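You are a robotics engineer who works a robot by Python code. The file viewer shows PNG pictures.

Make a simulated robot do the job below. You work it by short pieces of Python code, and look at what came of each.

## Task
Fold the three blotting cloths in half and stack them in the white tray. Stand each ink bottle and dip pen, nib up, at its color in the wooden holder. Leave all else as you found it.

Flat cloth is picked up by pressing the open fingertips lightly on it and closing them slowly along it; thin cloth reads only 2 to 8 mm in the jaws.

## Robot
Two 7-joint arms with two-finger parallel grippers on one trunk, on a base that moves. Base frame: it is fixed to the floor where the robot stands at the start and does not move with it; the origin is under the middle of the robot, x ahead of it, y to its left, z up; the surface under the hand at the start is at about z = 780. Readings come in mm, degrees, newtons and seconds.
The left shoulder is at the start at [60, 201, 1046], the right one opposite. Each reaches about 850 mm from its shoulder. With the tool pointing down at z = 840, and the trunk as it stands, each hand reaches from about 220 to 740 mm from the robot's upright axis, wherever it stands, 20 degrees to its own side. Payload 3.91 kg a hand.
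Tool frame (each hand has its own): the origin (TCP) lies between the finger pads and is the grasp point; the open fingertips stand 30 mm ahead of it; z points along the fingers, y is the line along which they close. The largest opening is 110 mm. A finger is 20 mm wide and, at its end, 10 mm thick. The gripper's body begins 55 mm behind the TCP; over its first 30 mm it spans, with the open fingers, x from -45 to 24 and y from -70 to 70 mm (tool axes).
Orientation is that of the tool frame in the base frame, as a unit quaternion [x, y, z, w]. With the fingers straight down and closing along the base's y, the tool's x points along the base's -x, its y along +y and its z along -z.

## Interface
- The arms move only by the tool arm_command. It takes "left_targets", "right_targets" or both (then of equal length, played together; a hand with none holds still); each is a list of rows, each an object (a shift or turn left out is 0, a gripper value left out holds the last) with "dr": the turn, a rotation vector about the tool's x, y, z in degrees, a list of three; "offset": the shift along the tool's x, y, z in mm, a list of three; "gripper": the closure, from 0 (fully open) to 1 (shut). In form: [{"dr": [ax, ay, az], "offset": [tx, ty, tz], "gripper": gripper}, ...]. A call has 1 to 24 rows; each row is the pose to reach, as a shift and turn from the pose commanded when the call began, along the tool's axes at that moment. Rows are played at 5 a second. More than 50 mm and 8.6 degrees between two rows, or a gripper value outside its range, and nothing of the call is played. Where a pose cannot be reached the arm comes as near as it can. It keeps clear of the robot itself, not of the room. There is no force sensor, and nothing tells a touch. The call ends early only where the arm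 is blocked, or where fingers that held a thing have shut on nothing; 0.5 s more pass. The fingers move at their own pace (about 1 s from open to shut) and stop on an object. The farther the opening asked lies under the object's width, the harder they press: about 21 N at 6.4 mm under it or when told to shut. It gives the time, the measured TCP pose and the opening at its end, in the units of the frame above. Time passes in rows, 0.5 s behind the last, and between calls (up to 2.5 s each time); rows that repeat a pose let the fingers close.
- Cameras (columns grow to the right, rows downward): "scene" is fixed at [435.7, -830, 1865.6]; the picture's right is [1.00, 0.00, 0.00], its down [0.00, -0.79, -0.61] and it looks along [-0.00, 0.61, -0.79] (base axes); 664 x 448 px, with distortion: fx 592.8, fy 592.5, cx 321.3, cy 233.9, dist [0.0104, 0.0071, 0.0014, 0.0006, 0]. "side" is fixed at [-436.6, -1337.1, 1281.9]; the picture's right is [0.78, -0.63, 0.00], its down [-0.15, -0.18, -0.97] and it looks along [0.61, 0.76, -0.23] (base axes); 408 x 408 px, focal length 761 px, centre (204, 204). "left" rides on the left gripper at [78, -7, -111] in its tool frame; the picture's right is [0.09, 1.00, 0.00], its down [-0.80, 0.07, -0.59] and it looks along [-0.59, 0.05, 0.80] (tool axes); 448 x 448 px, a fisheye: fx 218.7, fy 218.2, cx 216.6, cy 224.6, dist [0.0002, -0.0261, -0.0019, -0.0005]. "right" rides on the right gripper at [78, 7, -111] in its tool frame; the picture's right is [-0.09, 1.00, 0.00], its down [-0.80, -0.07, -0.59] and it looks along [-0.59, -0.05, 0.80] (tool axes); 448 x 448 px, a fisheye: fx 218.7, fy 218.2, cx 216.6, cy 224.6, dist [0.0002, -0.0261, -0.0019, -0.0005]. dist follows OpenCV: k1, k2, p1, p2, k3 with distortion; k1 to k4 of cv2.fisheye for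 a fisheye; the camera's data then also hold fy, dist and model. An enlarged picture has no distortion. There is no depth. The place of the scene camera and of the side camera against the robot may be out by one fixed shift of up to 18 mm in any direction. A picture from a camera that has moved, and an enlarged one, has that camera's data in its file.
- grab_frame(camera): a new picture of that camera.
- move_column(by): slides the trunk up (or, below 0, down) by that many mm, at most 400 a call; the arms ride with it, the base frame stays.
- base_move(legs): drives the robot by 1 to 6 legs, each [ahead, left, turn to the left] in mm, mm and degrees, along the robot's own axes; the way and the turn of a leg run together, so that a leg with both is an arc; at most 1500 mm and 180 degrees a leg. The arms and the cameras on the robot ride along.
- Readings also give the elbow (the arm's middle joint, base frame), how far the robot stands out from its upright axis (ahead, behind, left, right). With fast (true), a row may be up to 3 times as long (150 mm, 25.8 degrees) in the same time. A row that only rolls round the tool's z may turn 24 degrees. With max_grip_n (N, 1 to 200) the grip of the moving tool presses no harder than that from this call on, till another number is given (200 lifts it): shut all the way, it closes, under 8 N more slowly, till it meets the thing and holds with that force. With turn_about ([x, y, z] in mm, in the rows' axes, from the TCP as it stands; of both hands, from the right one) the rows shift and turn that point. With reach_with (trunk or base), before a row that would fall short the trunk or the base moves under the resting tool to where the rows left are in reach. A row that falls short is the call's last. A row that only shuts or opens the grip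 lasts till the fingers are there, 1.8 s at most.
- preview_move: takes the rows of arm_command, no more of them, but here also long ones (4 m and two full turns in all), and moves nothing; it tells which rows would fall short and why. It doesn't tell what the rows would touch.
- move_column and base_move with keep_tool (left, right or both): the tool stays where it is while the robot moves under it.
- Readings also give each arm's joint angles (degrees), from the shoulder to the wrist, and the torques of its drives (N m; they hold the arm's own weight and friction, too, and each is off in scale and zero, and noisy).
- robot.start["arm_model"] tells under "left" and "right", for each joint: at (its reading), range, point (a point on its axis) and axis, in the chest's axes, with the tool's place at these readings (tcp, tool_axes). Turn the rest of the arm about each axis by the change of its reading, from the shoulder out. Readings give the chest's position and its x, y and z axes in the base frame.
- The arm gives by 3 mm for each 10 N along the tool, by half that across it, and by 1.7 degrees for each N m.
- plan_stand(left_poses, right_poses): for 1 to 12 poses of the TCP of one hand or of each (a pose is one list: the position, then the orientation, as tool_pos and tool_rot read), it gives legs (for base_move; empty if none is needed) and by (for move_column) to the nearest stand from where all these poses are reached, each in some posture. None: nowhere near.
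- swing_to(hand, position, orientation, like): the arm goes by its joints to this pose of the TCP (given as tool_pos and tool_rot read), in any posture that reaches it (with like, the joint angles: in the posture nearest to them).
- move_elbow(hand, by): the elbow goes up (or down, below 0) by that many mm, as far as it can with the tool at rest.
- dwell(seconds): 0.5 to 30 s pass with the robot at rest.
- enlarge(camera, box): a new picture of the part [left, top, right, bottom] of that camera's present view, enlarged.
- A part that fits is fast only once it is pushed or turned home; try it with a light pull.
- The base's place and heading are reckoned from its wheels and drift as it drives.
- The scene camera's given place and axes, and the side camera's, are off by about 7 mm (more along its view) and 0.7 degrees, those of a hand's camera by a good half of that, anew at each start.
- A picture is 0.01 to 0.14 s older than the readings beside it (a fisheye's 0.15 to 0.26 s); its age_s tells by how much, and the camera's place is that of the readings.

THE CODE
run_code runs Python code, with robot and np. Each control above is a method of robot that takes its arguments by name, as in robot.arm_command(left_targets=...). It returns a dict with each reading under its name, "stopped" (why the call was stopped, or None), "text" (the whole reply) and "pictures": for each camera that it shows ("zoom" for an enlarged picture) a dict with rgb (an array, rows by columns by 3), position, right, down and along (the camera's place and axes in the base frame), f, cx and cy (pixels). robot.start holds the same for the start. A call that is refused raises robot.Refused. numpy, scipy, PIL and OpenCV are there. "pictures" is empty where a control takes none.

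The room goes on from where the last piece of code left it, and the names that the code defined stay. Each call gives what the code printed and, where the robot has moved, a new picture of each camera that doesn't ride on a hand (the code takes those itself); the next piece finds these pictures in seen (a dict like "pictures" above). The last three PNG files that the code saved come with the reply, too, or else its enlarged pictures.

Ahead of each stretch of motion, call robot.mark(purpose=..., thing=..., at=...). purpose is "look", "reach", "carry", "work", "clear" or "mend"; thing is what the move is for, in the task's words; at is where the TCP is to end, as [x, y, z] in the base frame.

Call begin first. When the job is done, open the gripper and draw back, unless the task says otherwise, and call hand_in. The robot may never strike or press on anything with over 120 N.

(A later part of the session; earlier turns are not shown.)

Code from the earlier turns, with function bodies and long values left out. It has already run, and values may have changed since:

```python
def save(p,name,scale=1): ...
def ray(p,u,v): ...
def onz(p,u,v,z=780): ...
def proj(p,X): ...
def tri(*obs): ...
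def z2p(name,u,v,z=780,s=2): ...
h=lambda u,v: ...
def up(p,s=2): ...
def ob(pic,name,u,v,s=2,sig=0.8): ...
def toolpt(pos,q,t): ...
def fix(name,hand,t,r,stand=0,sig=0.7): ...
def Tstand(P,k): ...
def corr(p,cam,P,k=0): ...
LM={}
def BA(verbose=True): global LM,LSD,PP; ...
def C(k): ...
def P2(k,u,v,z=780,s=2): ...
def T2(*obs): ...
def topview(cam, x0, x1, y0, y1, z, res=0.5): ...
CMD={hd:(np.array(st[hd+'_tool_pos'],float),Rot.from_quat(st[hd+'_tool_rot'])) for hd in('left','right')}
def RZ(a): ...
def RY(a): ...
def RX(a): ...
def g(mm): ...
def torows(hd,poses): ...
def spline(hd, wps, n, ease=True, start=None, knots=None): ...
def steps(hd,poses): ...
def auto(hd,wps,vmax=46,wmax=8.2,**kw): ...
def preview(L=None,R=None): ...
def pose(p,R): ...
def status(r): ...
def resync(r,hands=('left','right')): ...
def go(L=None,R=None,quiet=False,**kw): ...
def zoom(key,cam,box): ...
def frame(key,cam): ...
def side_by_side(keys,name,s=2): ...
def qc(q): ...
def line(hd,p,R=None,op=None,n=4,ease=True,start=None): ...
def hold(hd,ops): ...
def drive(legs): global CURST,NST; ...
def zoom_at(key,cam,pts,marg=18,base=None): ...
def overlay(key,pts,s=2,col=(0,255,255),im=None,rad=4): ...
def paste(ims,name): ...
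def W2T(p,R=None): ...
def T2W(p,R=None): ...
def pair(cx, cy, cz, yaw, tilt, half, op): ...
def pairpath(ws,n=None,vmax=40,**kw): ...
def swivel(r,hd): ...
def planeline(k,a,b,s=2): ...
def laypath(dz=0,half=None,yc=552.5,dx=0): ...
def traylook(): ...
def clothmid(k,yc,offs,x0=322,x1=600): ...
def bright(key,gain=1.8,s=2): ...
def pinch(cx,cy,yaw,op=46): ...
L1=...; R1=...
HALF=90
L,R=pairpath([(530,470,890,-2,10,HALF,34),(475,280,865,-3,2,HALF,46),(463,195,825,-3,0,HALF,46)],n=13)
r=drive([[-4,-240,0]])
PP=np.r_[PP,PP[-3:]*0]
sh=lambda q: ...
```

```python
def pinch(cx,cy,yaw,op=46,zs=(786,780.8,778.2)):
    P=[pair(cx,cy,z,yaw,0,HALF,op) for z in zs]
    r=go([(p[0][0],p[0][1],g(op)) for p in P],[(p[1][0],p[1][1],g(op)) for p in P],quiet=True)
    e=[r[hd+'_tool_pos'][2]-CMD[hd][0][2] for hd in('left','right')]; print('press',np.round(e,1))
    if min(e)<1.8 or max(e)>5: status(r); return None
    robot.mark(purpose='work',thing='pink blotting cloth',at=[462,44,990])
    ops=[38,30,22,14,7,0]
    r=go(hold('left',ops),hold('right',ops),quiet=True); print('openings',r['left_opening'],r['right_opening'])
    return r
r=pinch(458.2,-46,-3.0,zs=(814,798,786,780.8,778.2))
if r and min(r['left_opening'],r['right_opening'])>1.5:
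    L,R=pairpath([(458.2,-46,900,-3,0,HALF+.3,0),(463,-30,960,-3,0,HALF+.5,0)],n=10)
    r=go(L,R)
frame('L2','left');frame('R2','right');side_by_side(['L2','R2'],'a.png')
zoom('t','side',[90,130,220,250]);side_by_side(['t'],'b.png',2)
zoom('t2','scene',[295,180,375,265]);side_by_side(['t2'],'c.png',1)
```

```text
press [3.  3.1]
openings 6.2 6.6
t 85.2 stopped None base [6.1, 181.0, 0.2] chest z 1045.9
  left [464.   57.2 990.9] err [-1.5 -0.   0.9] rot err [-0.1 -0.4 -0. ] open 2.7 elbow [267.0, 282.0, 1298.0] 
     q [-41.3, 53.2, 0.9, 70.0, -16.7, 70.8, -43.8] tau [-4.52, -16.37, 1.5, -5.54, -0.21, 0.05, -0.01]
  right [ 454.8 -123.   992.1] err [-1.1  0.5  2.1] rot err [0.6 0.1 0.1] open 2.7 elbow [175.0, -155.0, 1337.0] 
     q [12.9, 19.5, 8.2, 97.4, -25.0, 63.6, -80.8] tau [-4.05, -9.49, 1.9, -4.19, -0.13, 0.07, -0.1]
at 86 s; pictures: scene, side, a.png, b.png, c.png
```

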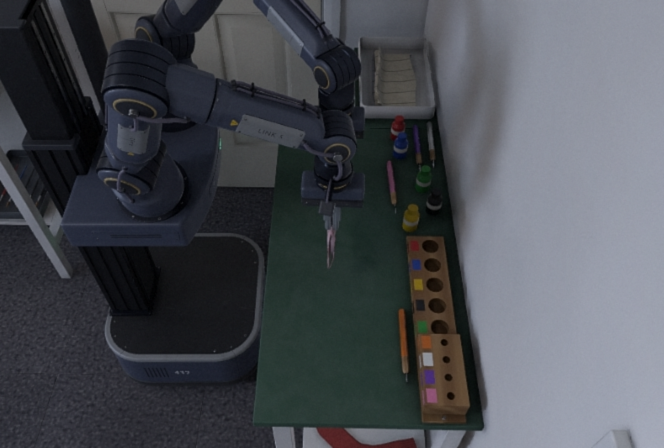

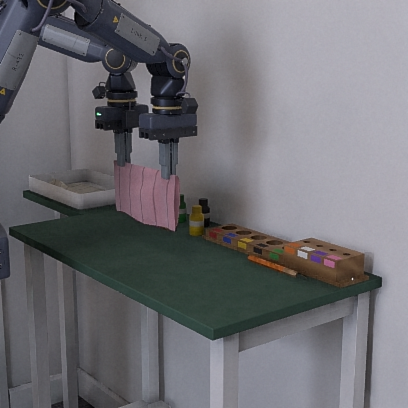

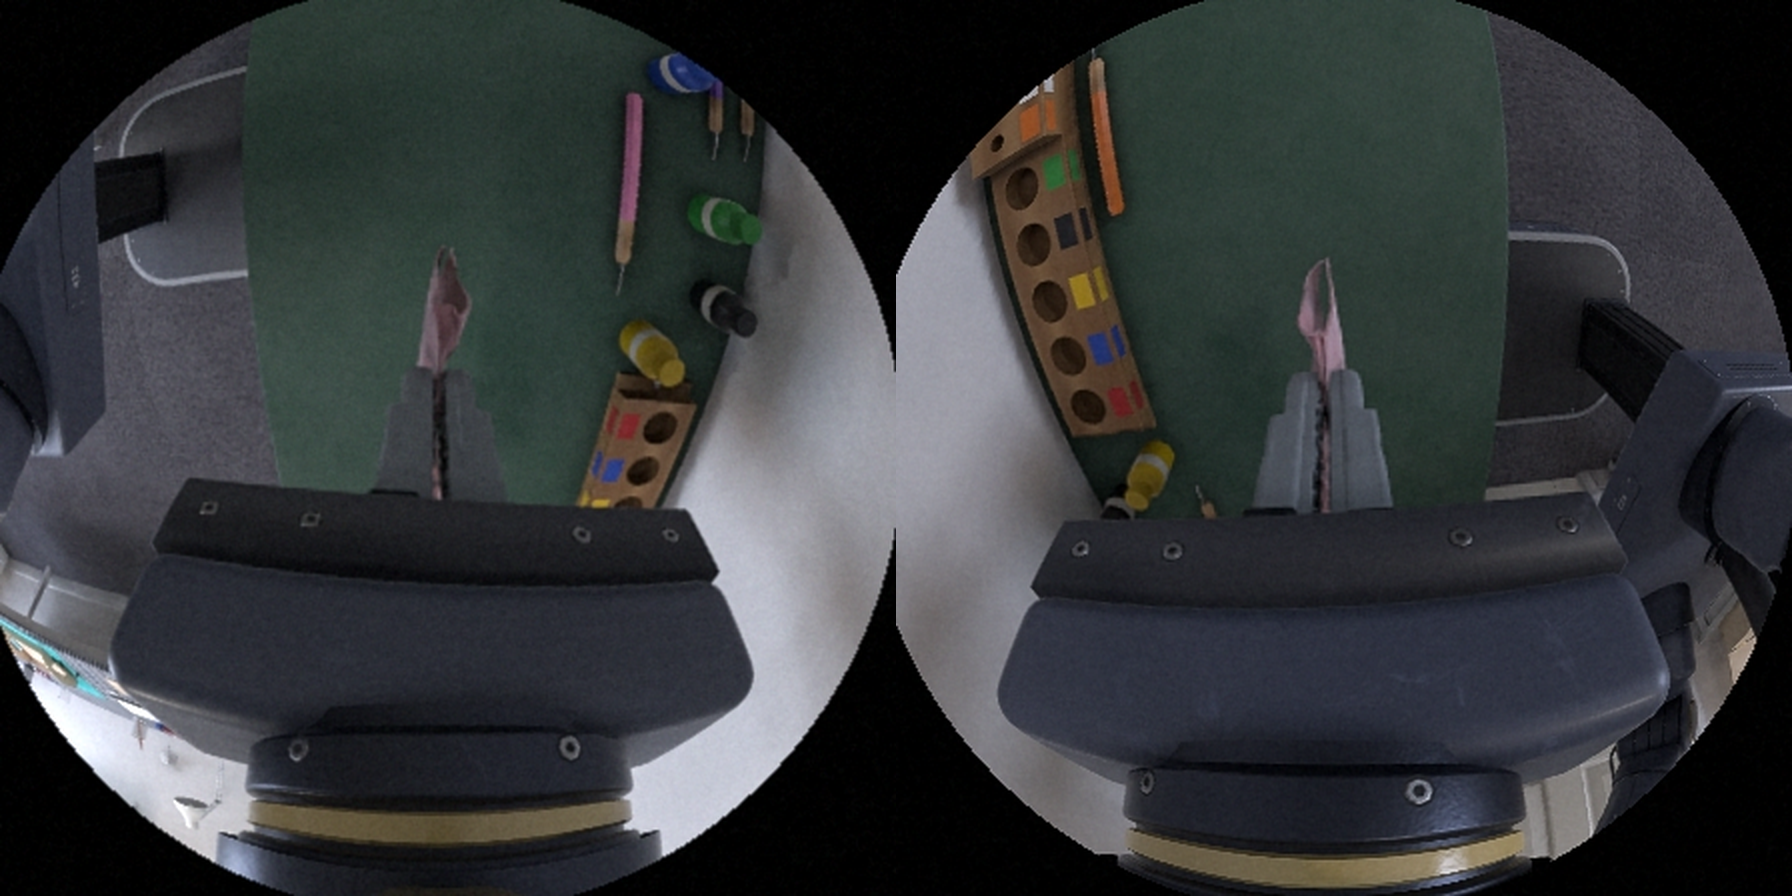

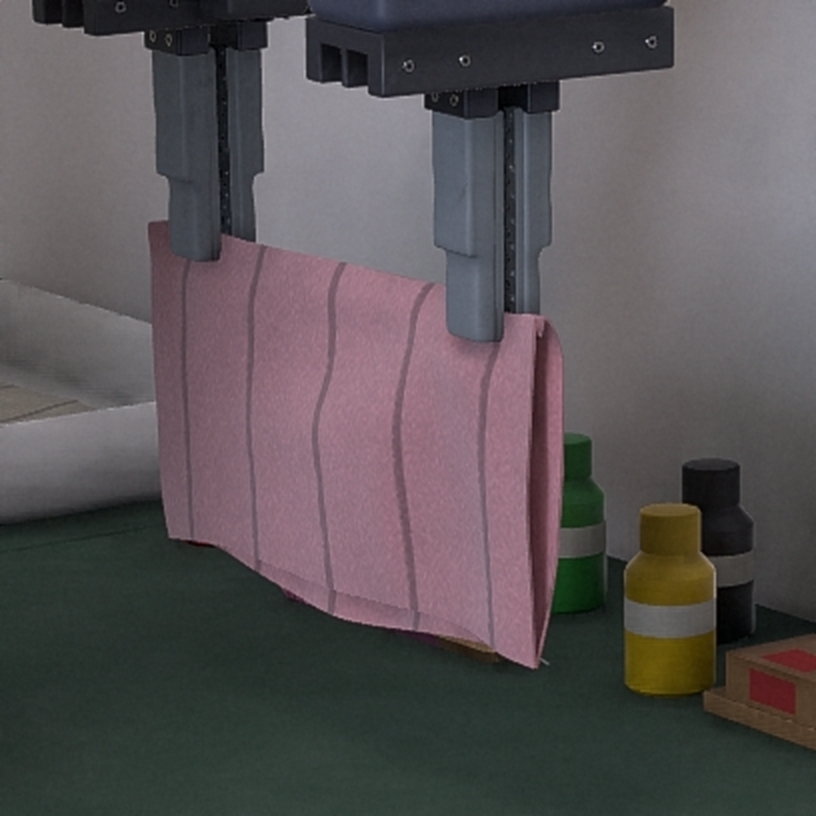

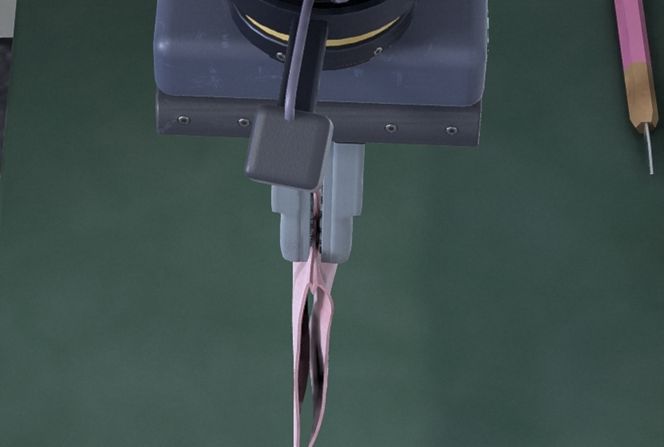

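```python
r7_=r
zoom('r14','right',[45,70,140,225]);zoom('l10','left',[295,90,390,250]);zoom('r15','right',[45,20,130,115])
o,d=ray(C('t'),537/2,668/2); print('low corner',o+d*(455-o[0])/d[0])
robot.mark(purpose='carry',thing='pink blotting cloth',at=[575,643,838])
r=drive([[5,240,0]])
PP=np.r_[PP,[1,-1,0]]
HALF=90.5
L,R=pairpath([(510,400,975,-2,8,HALF,0),(600,530,970,-1.3,18,HALF,0),(672,552,950,-1.3,25,HALF,0),(700,552,921,-1.3,25,HALF,0)],n=18)
pv=preview(L,R);print(steps('left',L),pv)
if 'every row' in pv:
    r=go(L,R);print(r['stands out'],swivel(r,'left'))
    frame('L3','left');frame('R3','right');side_by_side(['L3','R3'],'a.png')
    zoom('t','side',[40,110,150,210]);side_by_side(['t'],'b.png',2)
    zoom('t2','scene',[345,20,455,125]);side_by_side(['t2'],'c.png',2)
```

```text
low corner [ 455.  -145.3  855.5]
t 88.1 stopped None base [7.7, 420.7, 0.0] chest z 1045.9
  left [469.5 296.5 990.4] err [-1.5 -0.   0.9] rot err [-0.1 -0.4 -0. ] open 2.7 elbow [273.0, 523.0, 1297.0] 
     q [-41.4, 53.3, 0.9, 70.0, -16.7, 70.7, -43.8] tau [-4.18, -16.23, 1.34, -5.93, -0.23, 0.21, -0.02]
  right [459.6 116.4 991.4] err [-1.1  0.5  2.1] rot err [0.6 0.1 0.1] open 2.7 elbow [180.0, 86.0, 1337.0] 
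     q [12.7, 19.5, 8.1, 97.7, -25.4, 63.6, -80.5] tau [-3.86, -9.78, 2.08, -4.26, -0.11, 0.02, -0.09]
[33.   2.8] every row is in reach
t 93.2 stopped None base [7.7, 420.7, 0.0] chest z 1045.9
  left [687.1 644.  950. ] err [-1.3  0.2  1.8] rot err [-0.  -0.7 -0.2] open 2.7 elbow [315.0, 689.0, 1268.0] 
     q [-3.0, 46.8, -3.7, 69.5, -24.1, 39.6, -79.7] tau [-5.82, -17.07, 1.9, -5.89, -0.18, -0.56, -0.05]
  right [681.5 464.9 952.6] err [-2.8  2.1  4.4] rot err [0.2 0.2 0.4] open 2.7 elbow [351.0, 284.0, 1221.0] 
     q [-23.4, 65.1, 8.1, 51.5, -44.0, 56.1, -44.5] tau [-6.75, -17.02, 1.64, -4.95, -0.38, -0.33, -0.1]
[700.0, 290.0, 330.0, 290.0] (np.float64(17.6), 536)
at 94 s; pictures: scene, side, a.png, b.png, c.png
```

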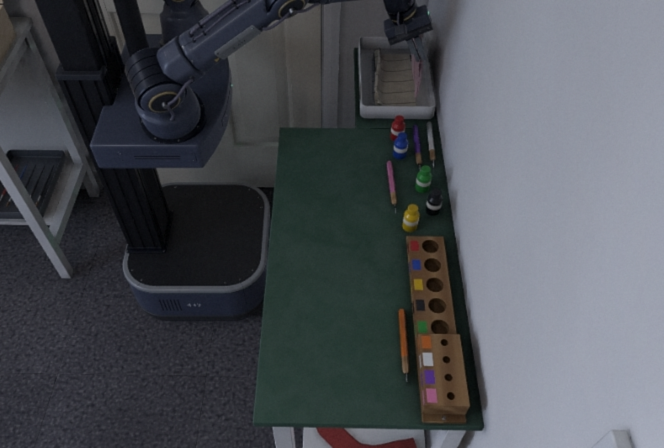

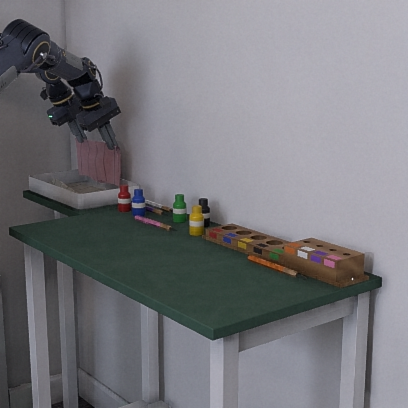

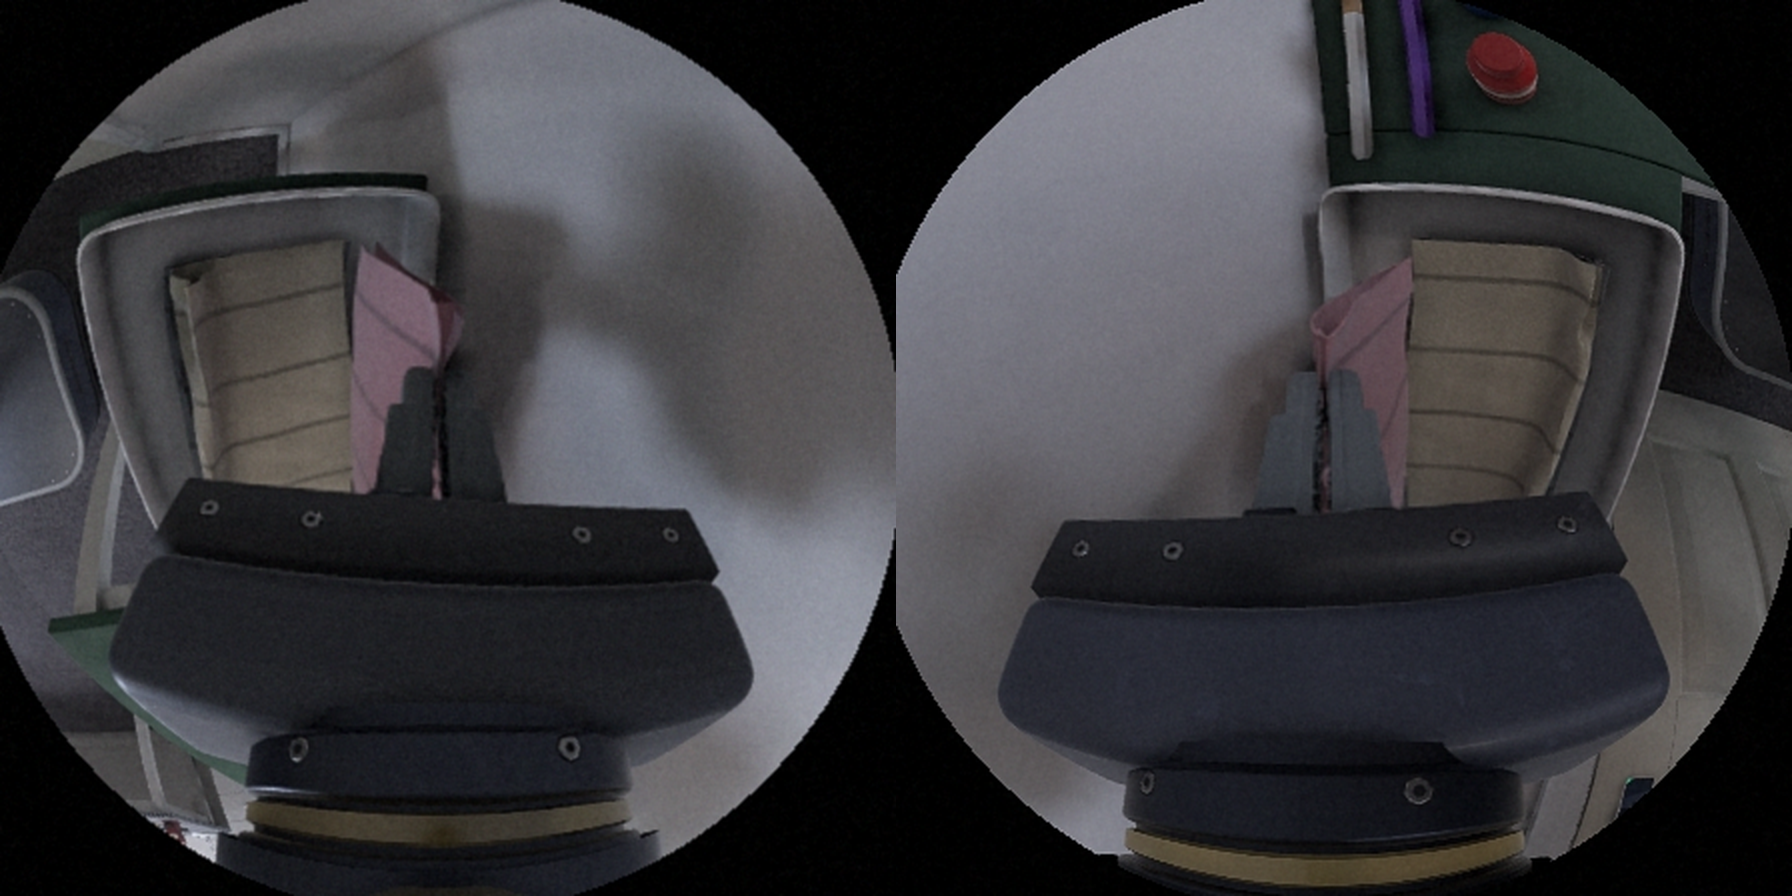

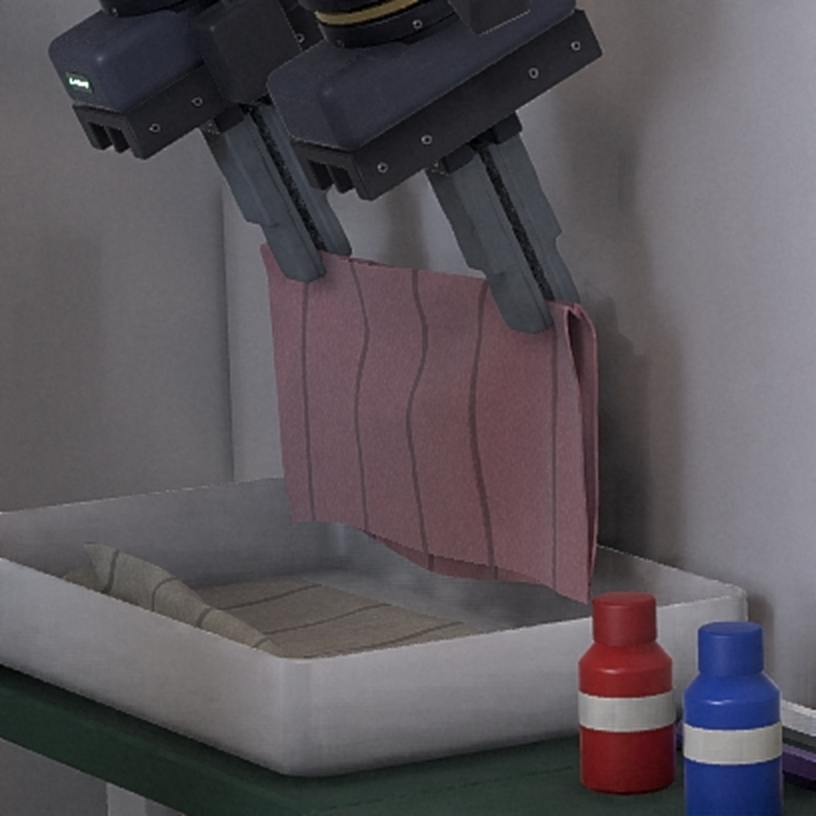

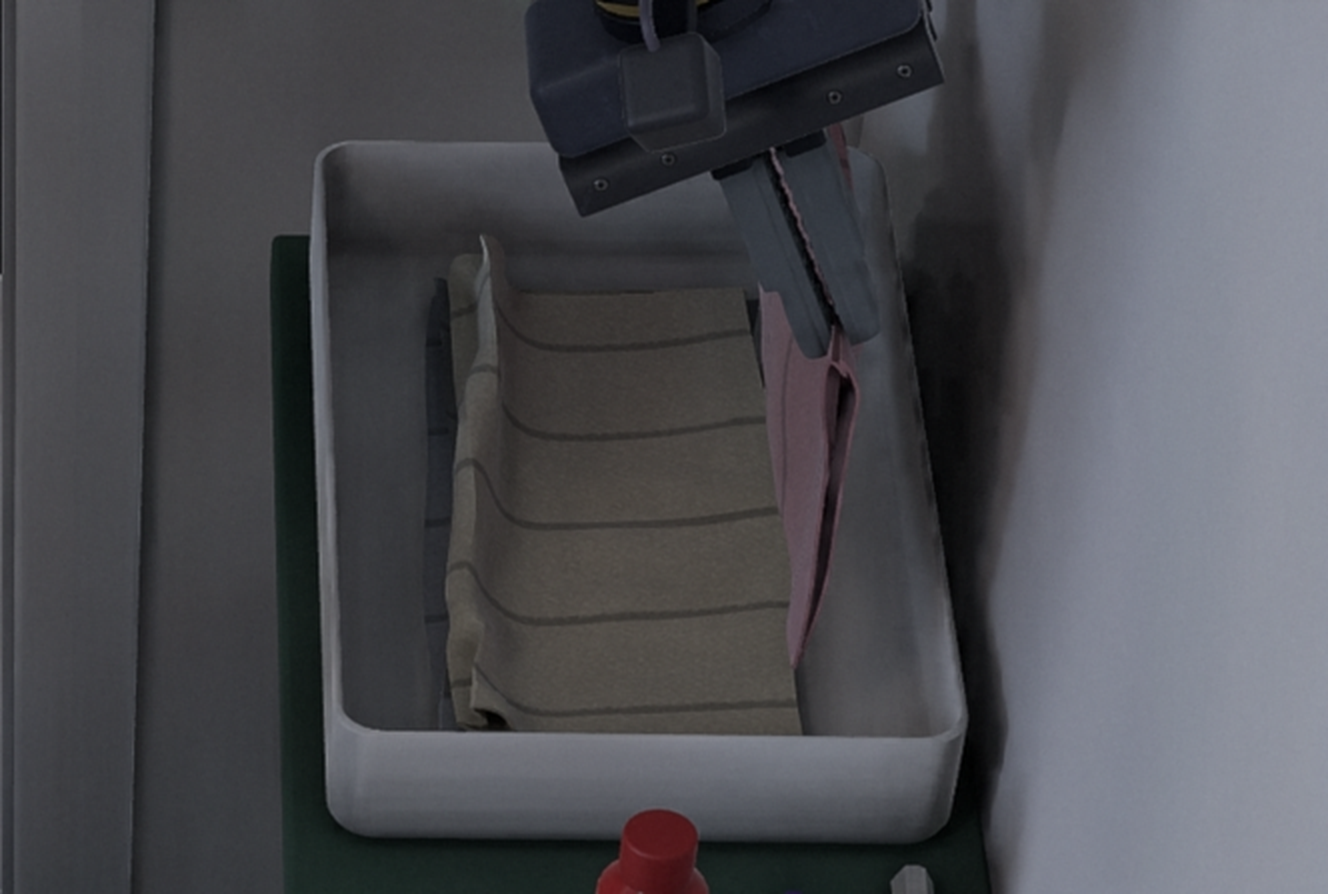

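```python
PP[34:37]=[2,0.4,0]
resync(r)
pts=[(714,908,25),(714,898,25),(699,888,25),(673,876,25),(646,853,25),(621,829,23),(601,812,21),(587,804,20)]
L,R=pairpath([(x,552,z,-1.3,t,HALF-.3,0) for x,z,t in pts],n=20)
print(steps('left',L),preview(L,R))
r=go(L,R)
traylook()
```

```text
[12.3  0.9] every row is in reach
t 98.0 stopped None base [7.7, 420.7, 0.0] chest z 1045.3
  left [576.7 641.2 832.8] err [-0.1 -0.8  0.6] rot err [-0.3  0.1  0.1] open 2.7 elbow [314.0, 679.0, 1272.0] 
     q [-5.6, 46.7, -12.7, 95.8, -26.8, 18.8, -72.3] tau [-5.24, -15.59, 1.33, -3.99, -0.08, -0.36, -0.04]
  right [573.1 463.1 832. ] err [ 0.4  1.4 -0.2] rot err [ 0.1 -0.2 -0.4] open 2.7 elbow [338.0, 298.0, 1235.0] 
     q [-27.5, 63.5, -0.1, 80.7, -49.4, 36.4, -23.6] tau [-6.06, -15.28, 1.43, -3.32, -0.27, -0.14, -0.09]
at 98 s; pictures: scene, side, a.png, b.png, c.png
```

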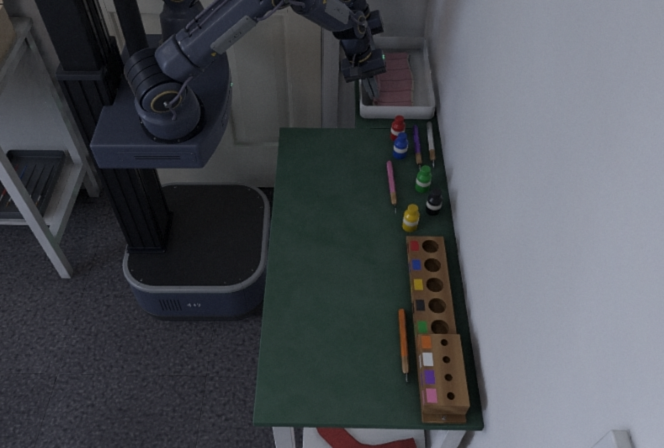

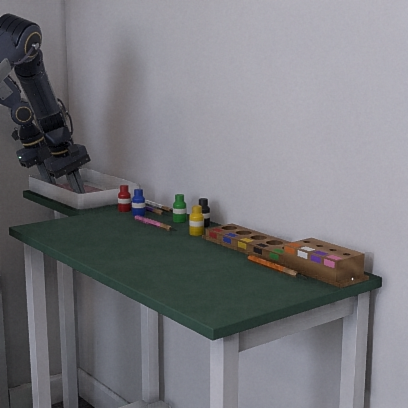

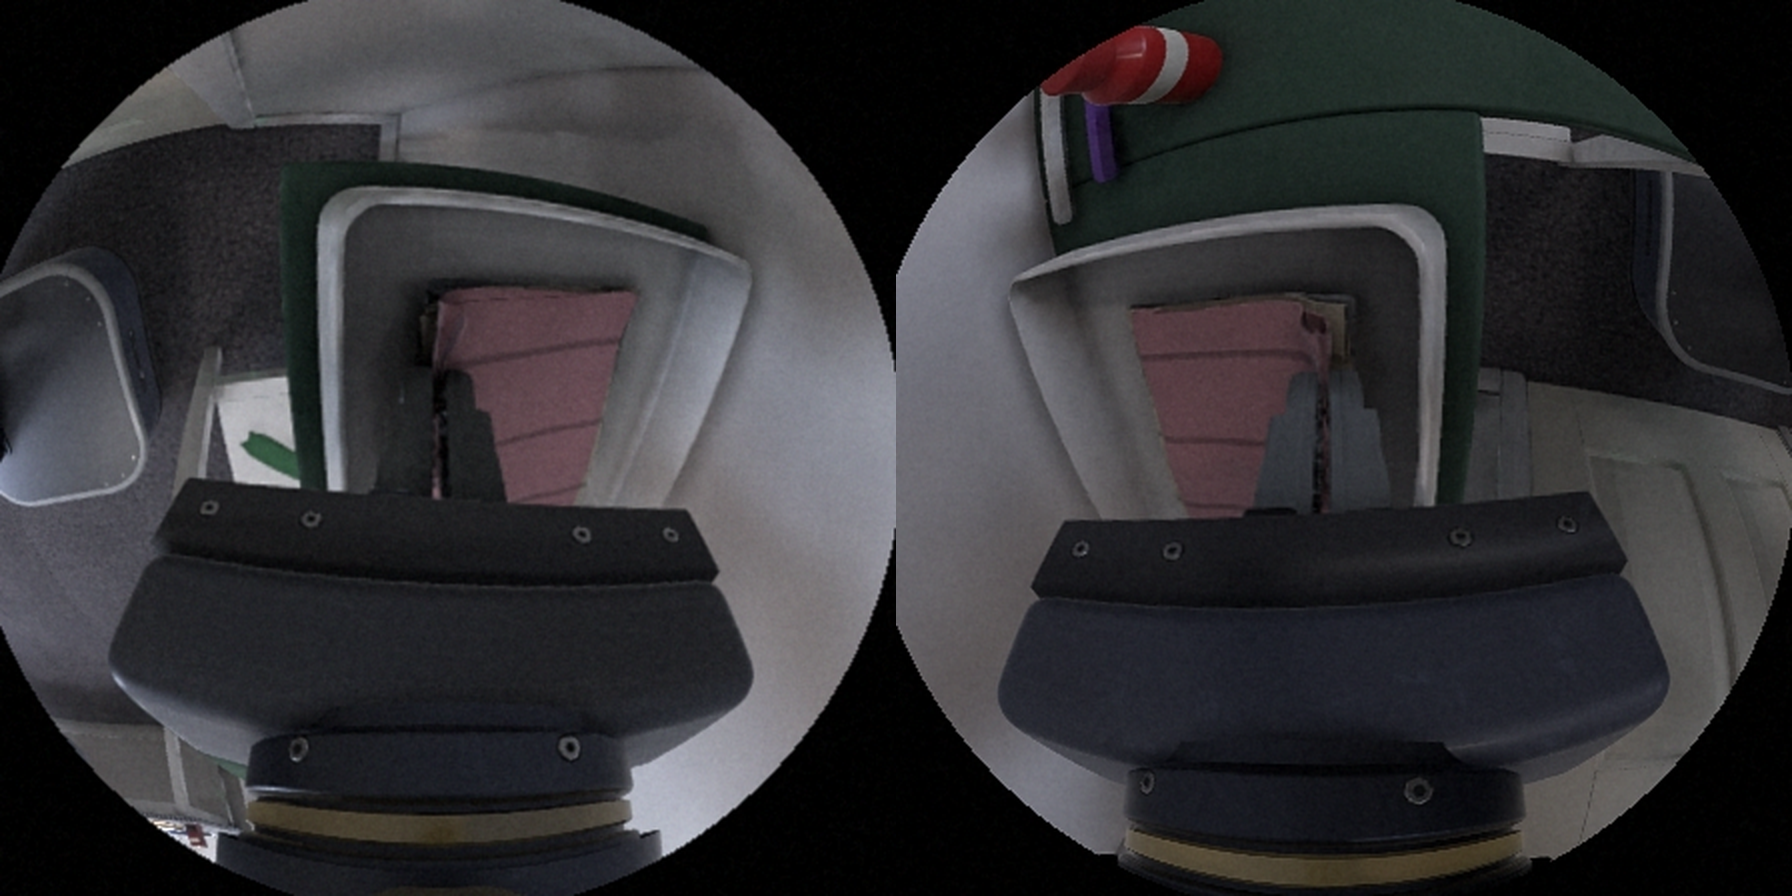

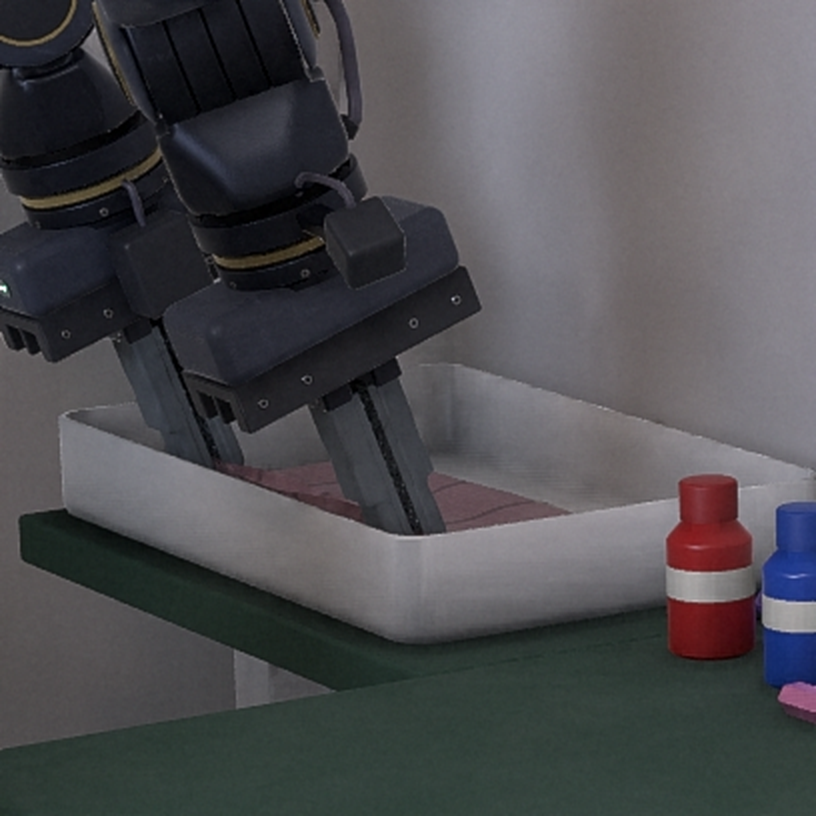

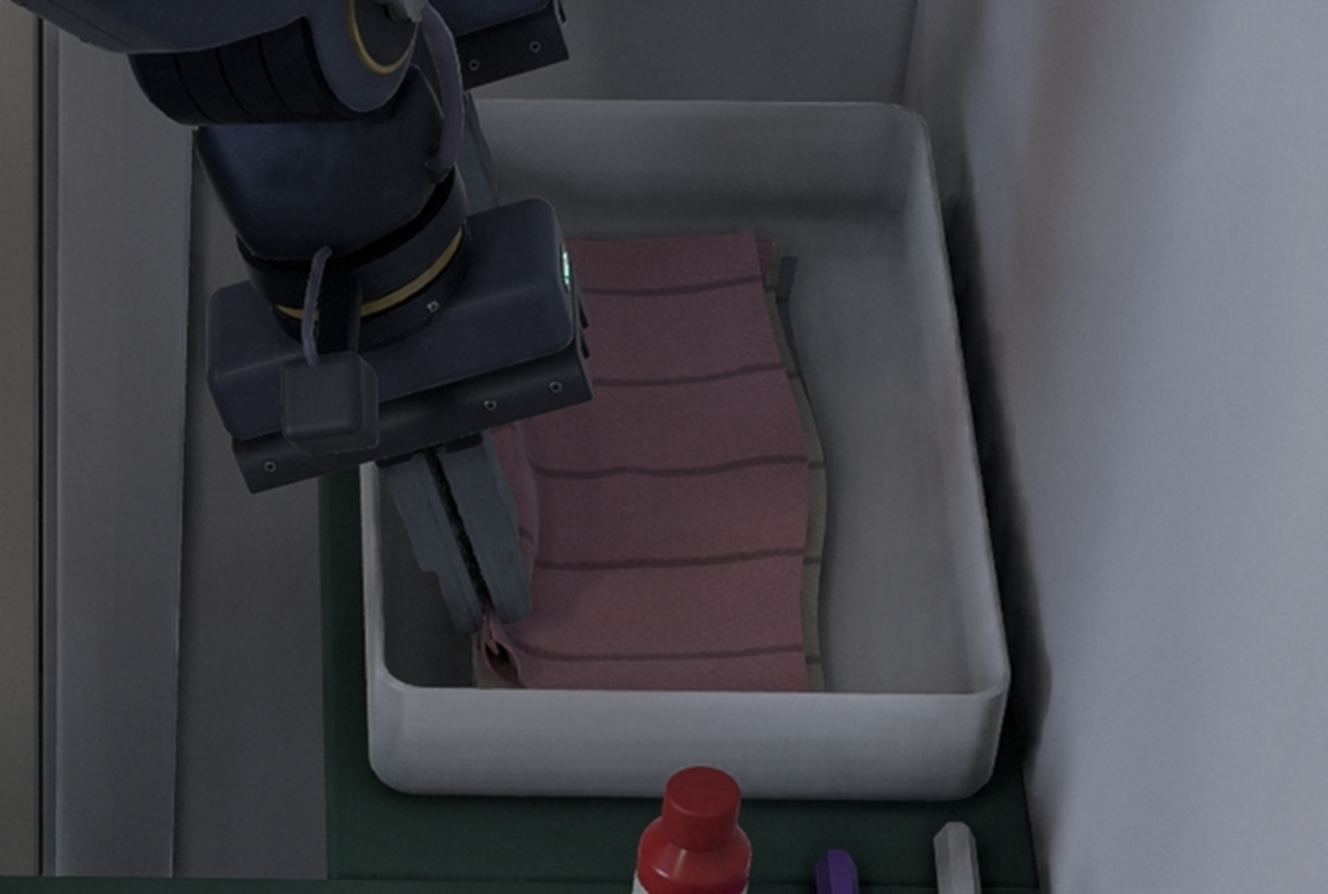

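```python
robot.mark(purpose='clear',thing='pink blotting cloth',at=[560,640,900])
r=go(hold('left',[13]),hold('right',[13]),quiet=True)
L1,R1=pairpath([(584,552,813,-1.3,17,HALF-.3,14),(579,552,832,-1.3,14,HALF-.3,16),(566,548,875,-1.5,10,HALF,24)],n=6)
r=go(L1,R1);resync(r)
traylook()
```

```text
t 100.3 stopped None base [7.7, 420.7, 0.0] chest z 1045.3
  left [561.5 638.  906.1] err [ 0.3 -0.2  1.6] rot err [-0.3  0.   0. ] open 23.8 elbow [281.0, 693.0, 1299.0] 
     q [-5.2, 39.1, -6.6, 90.2, -22.6, 42.7, -77.2] tau [-5.04, -14.39, 2.18, -5.03, -0.05, -0.17, -0.02]
  right [557.  457.6 904.6] err [0.6 0.3 0.1] rot err [-0.  -0.1 -0.2] open 23.8 elbow [330.0, 259.0, 1257.0] 
     q [-23.0, 56.8, 9.6, 76.0, -38.6, 54.8, -36.9] tau [-6.46, -14.17, 2.3, -4.13, -0.19, -0.11, -0.07]
at 100 s; pictures: scene, side, a.png, b.png, c.png
```

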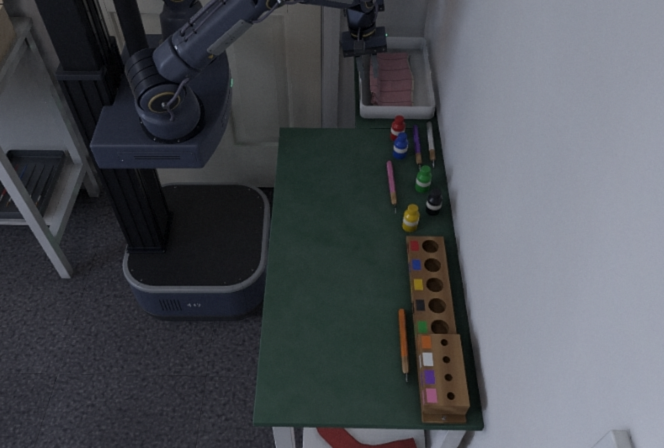

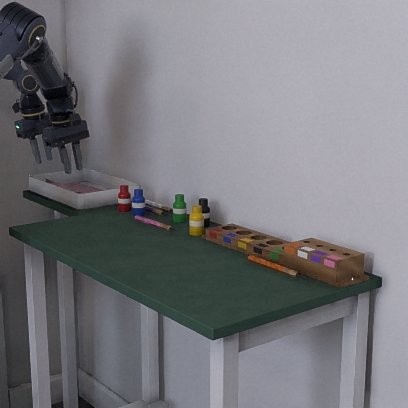

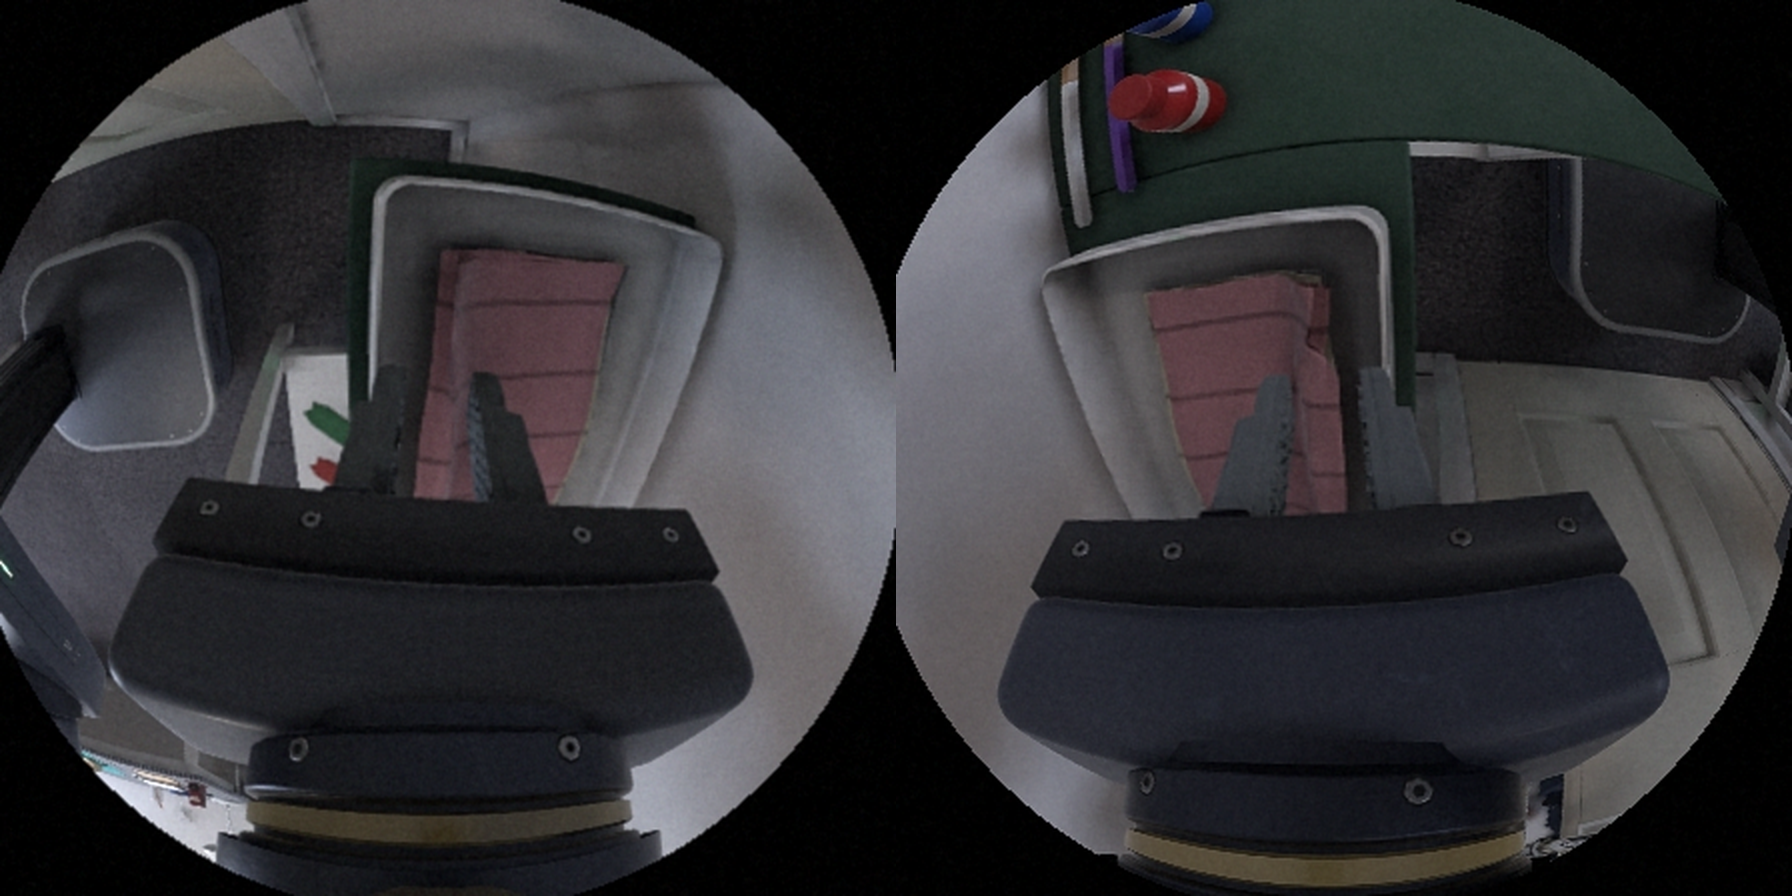

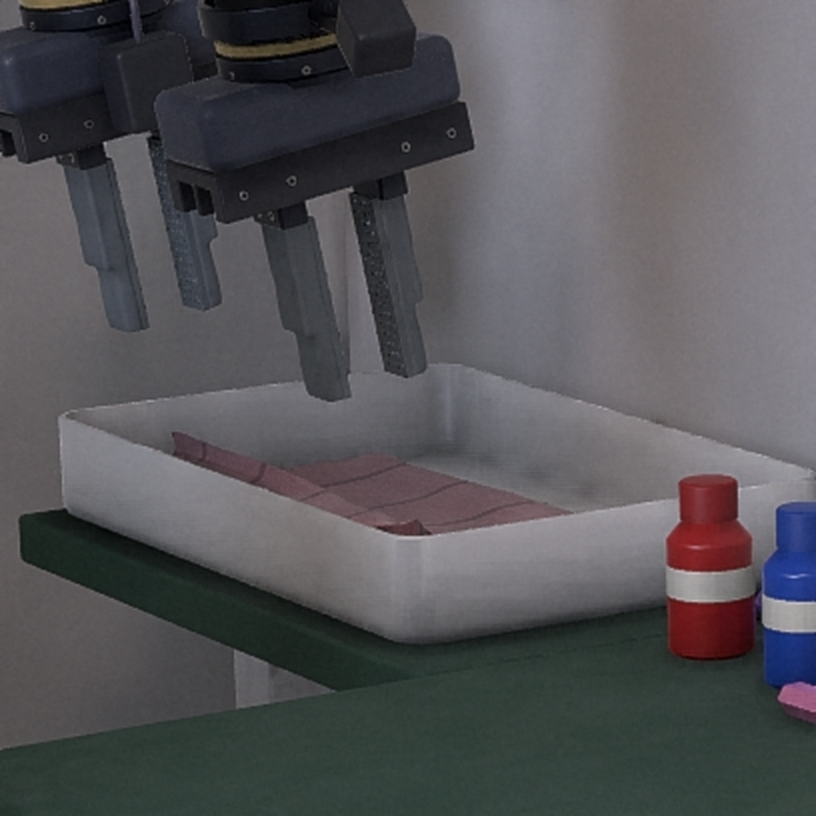

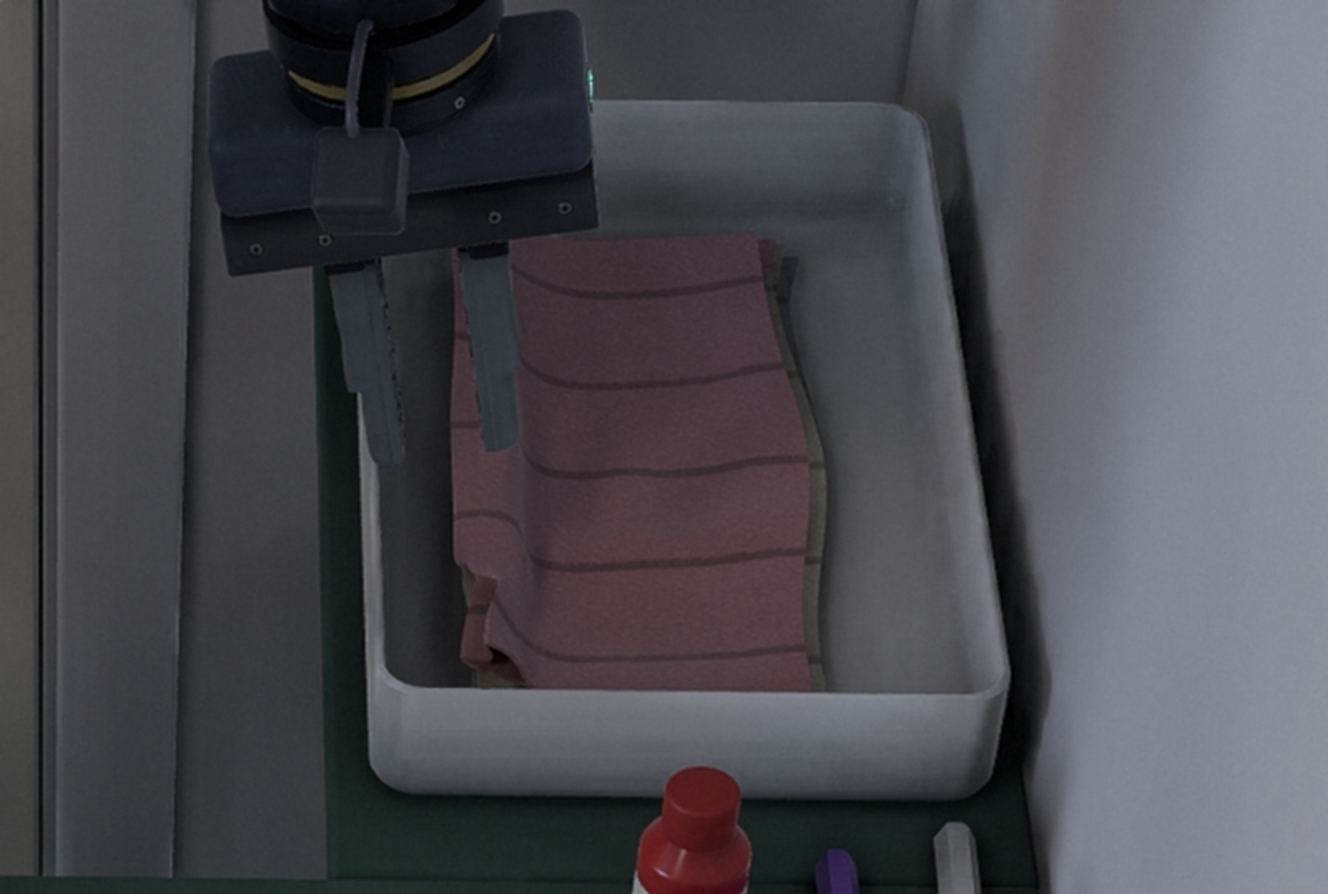

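```python
zoom('t3','left',[205,110,325,230]);zoom('t6','right',[120,125,235,240]);zoom('t5','side',[40,165,110,205])
paste([bright('t3',1.7),bright('t6',1.7)],'a.png');bright('t5',1.5).save('b.png')
print('left tip',T2(('L2',441,250,2),('t',172,431,2)),'right tip',T2(('t2',488,646,2),('t',418,520,2)))
print('mid',T2(('t2',452,426,2),('R2',1340-896,455,2)))
```

```text
left tip (array([583. , 679.2, 815.6]), [5.1, 5.1]) right tip (array([575.3, 433.2, 817.9]), [6.2, 6.2])
mid (array([571.2, 516.9, 833.9]), [0.0, 0.0])
at 100 s; pictures: a.png, b.png
```

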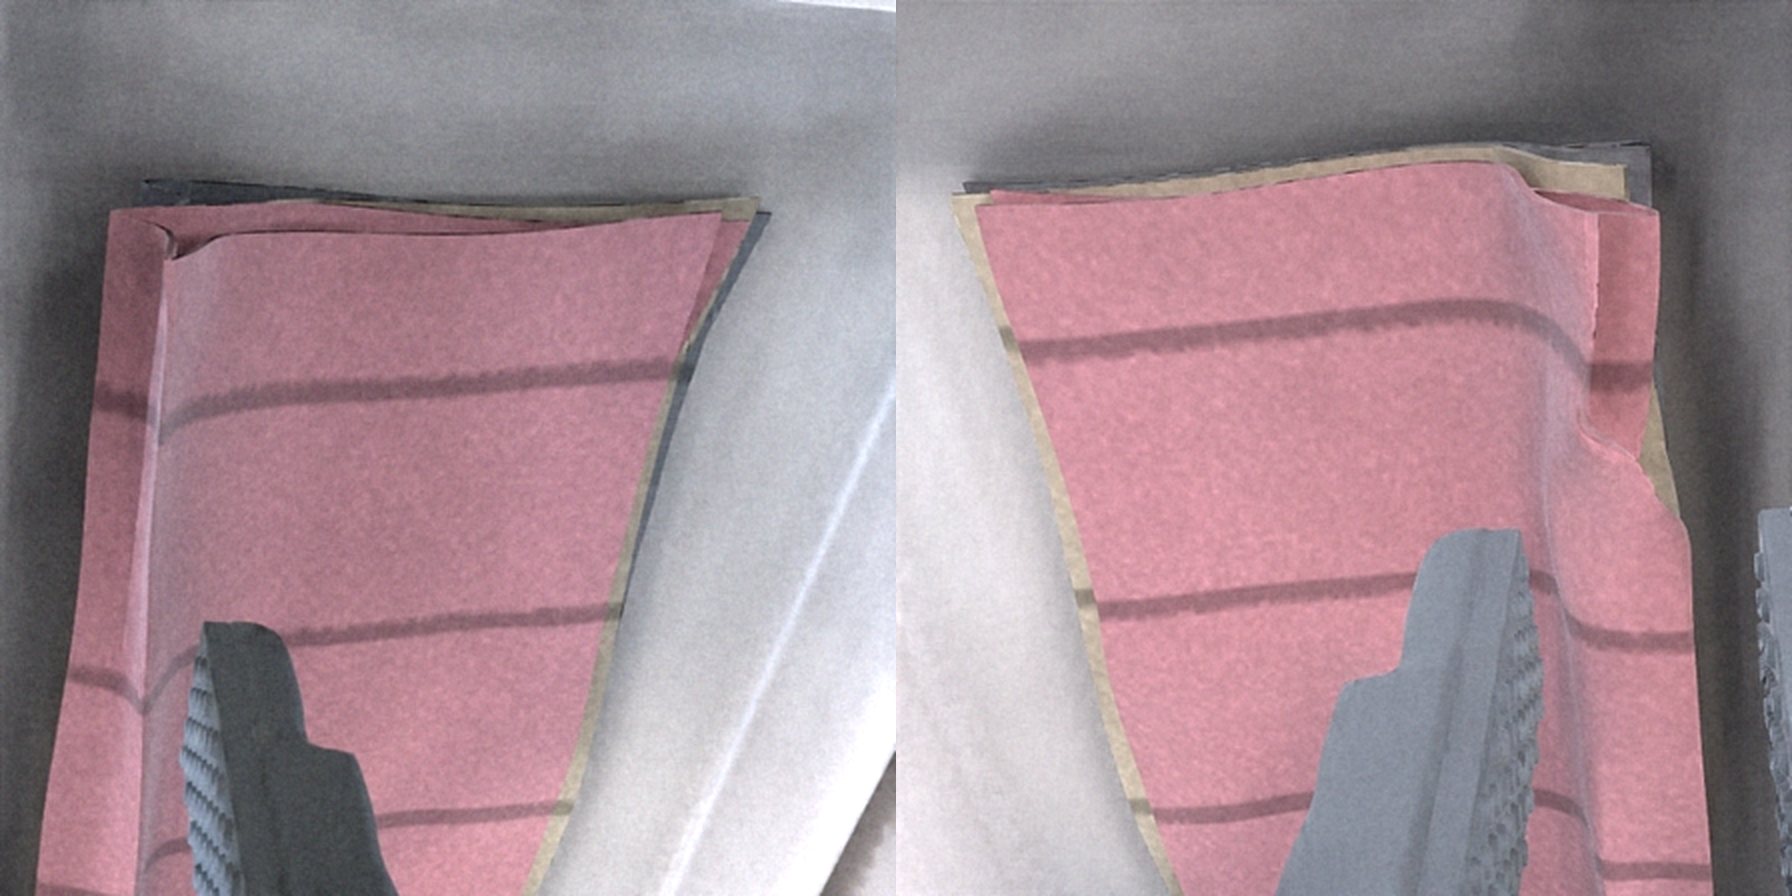

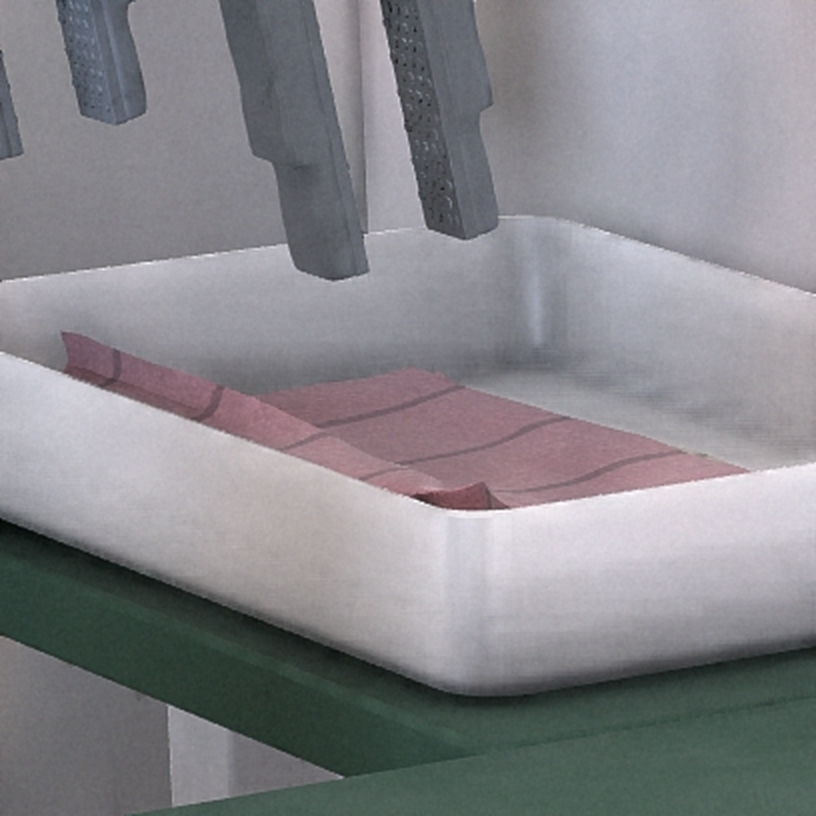

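```python
robot.mark(purpose='work',thing='pink blotting cloth',at=[574,646,831])
L,R=pairpath([(598,548,850,-1.3,10,96,0),(601,548,826,-1.3,10,96,0),(588,548,811,-1.3,10,96,0),(578,548,800,-1.3,10,96,0)],n=10)
r=go(L,R)
robot.mark(purpose='clear',thing='pink blotting cloth',at=[540,630,920])
L,R=pairpath([(577,548,835,-1.3,10,96,0),(555,540,885,-1.3,8,96,20)],n=6)
r=go(L,R);resync(r)
traylook();zoom('t5','side',[40,165,110,205]);bright('t5',1.5).save('b.png')
```

```text
t 102.8 stopped None base [7.7, 420.7, 0.0] chest z 1045.7
  left [572.5 644.4 828.7] err [-0.5  0.7 -0.8] rot err [-0.1  0.3 -0.1] open 0.0 elbow [324.0, 690.0, 1257.0] 
     q [-1.9, 48.9, -7.6, 88.2, -23.9, 34.3, -77.0] tau [-5.23, -16.04, 1.97, -4.36, -0.04, -0.1, -0.09]
  right [568.  452.6 829.5] err [-0.6  0.9 -0. ] rot err [ 0.1 -0.1 -0.3] open 0.0 elbow [357.0, 269.0, 1217.0] 
     q [-20.3, 64.8, 8.0, 75.0, -42.5, 47.2, -35.0] tau [-6.31, -15.82, 2.1, -3.16, -0.19, -0.21, -0.07]
t 104.5 stopped None base [7.7, 420.7, 0.0] chest z 1045.7
  left [550.7 634.9 913.9] err [-0.3 -0.8 -0.8] rot err [ 0.3  0.2 -0.1] open 19.9 elbow [276.0, 692.0, 1304.0] 
     q [-6.1, 38.0, -6.3, 90.8, -23.1, 45.9, -76.1] tau [-4.28, -13.62, 2.03, -5.08, 0.02, -0.11, -0.1]
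  right [546.4 443.9 915. ] err [-0.2  0.2  0.3] rot err [ 0.1 -0.1  0. ] open 19.9 elbow [326.0, 243.0, 1266.0] 
     q [-21.0, 54.1, 11.6, 78.4, -38.0, 56.6, -38.3] tau [-5.92, -13.77, 2.53, -4.1, -0.11, -0.05, -0.1]
at 104 s; pictures: scene, side, a.png, c.png, b.png
```

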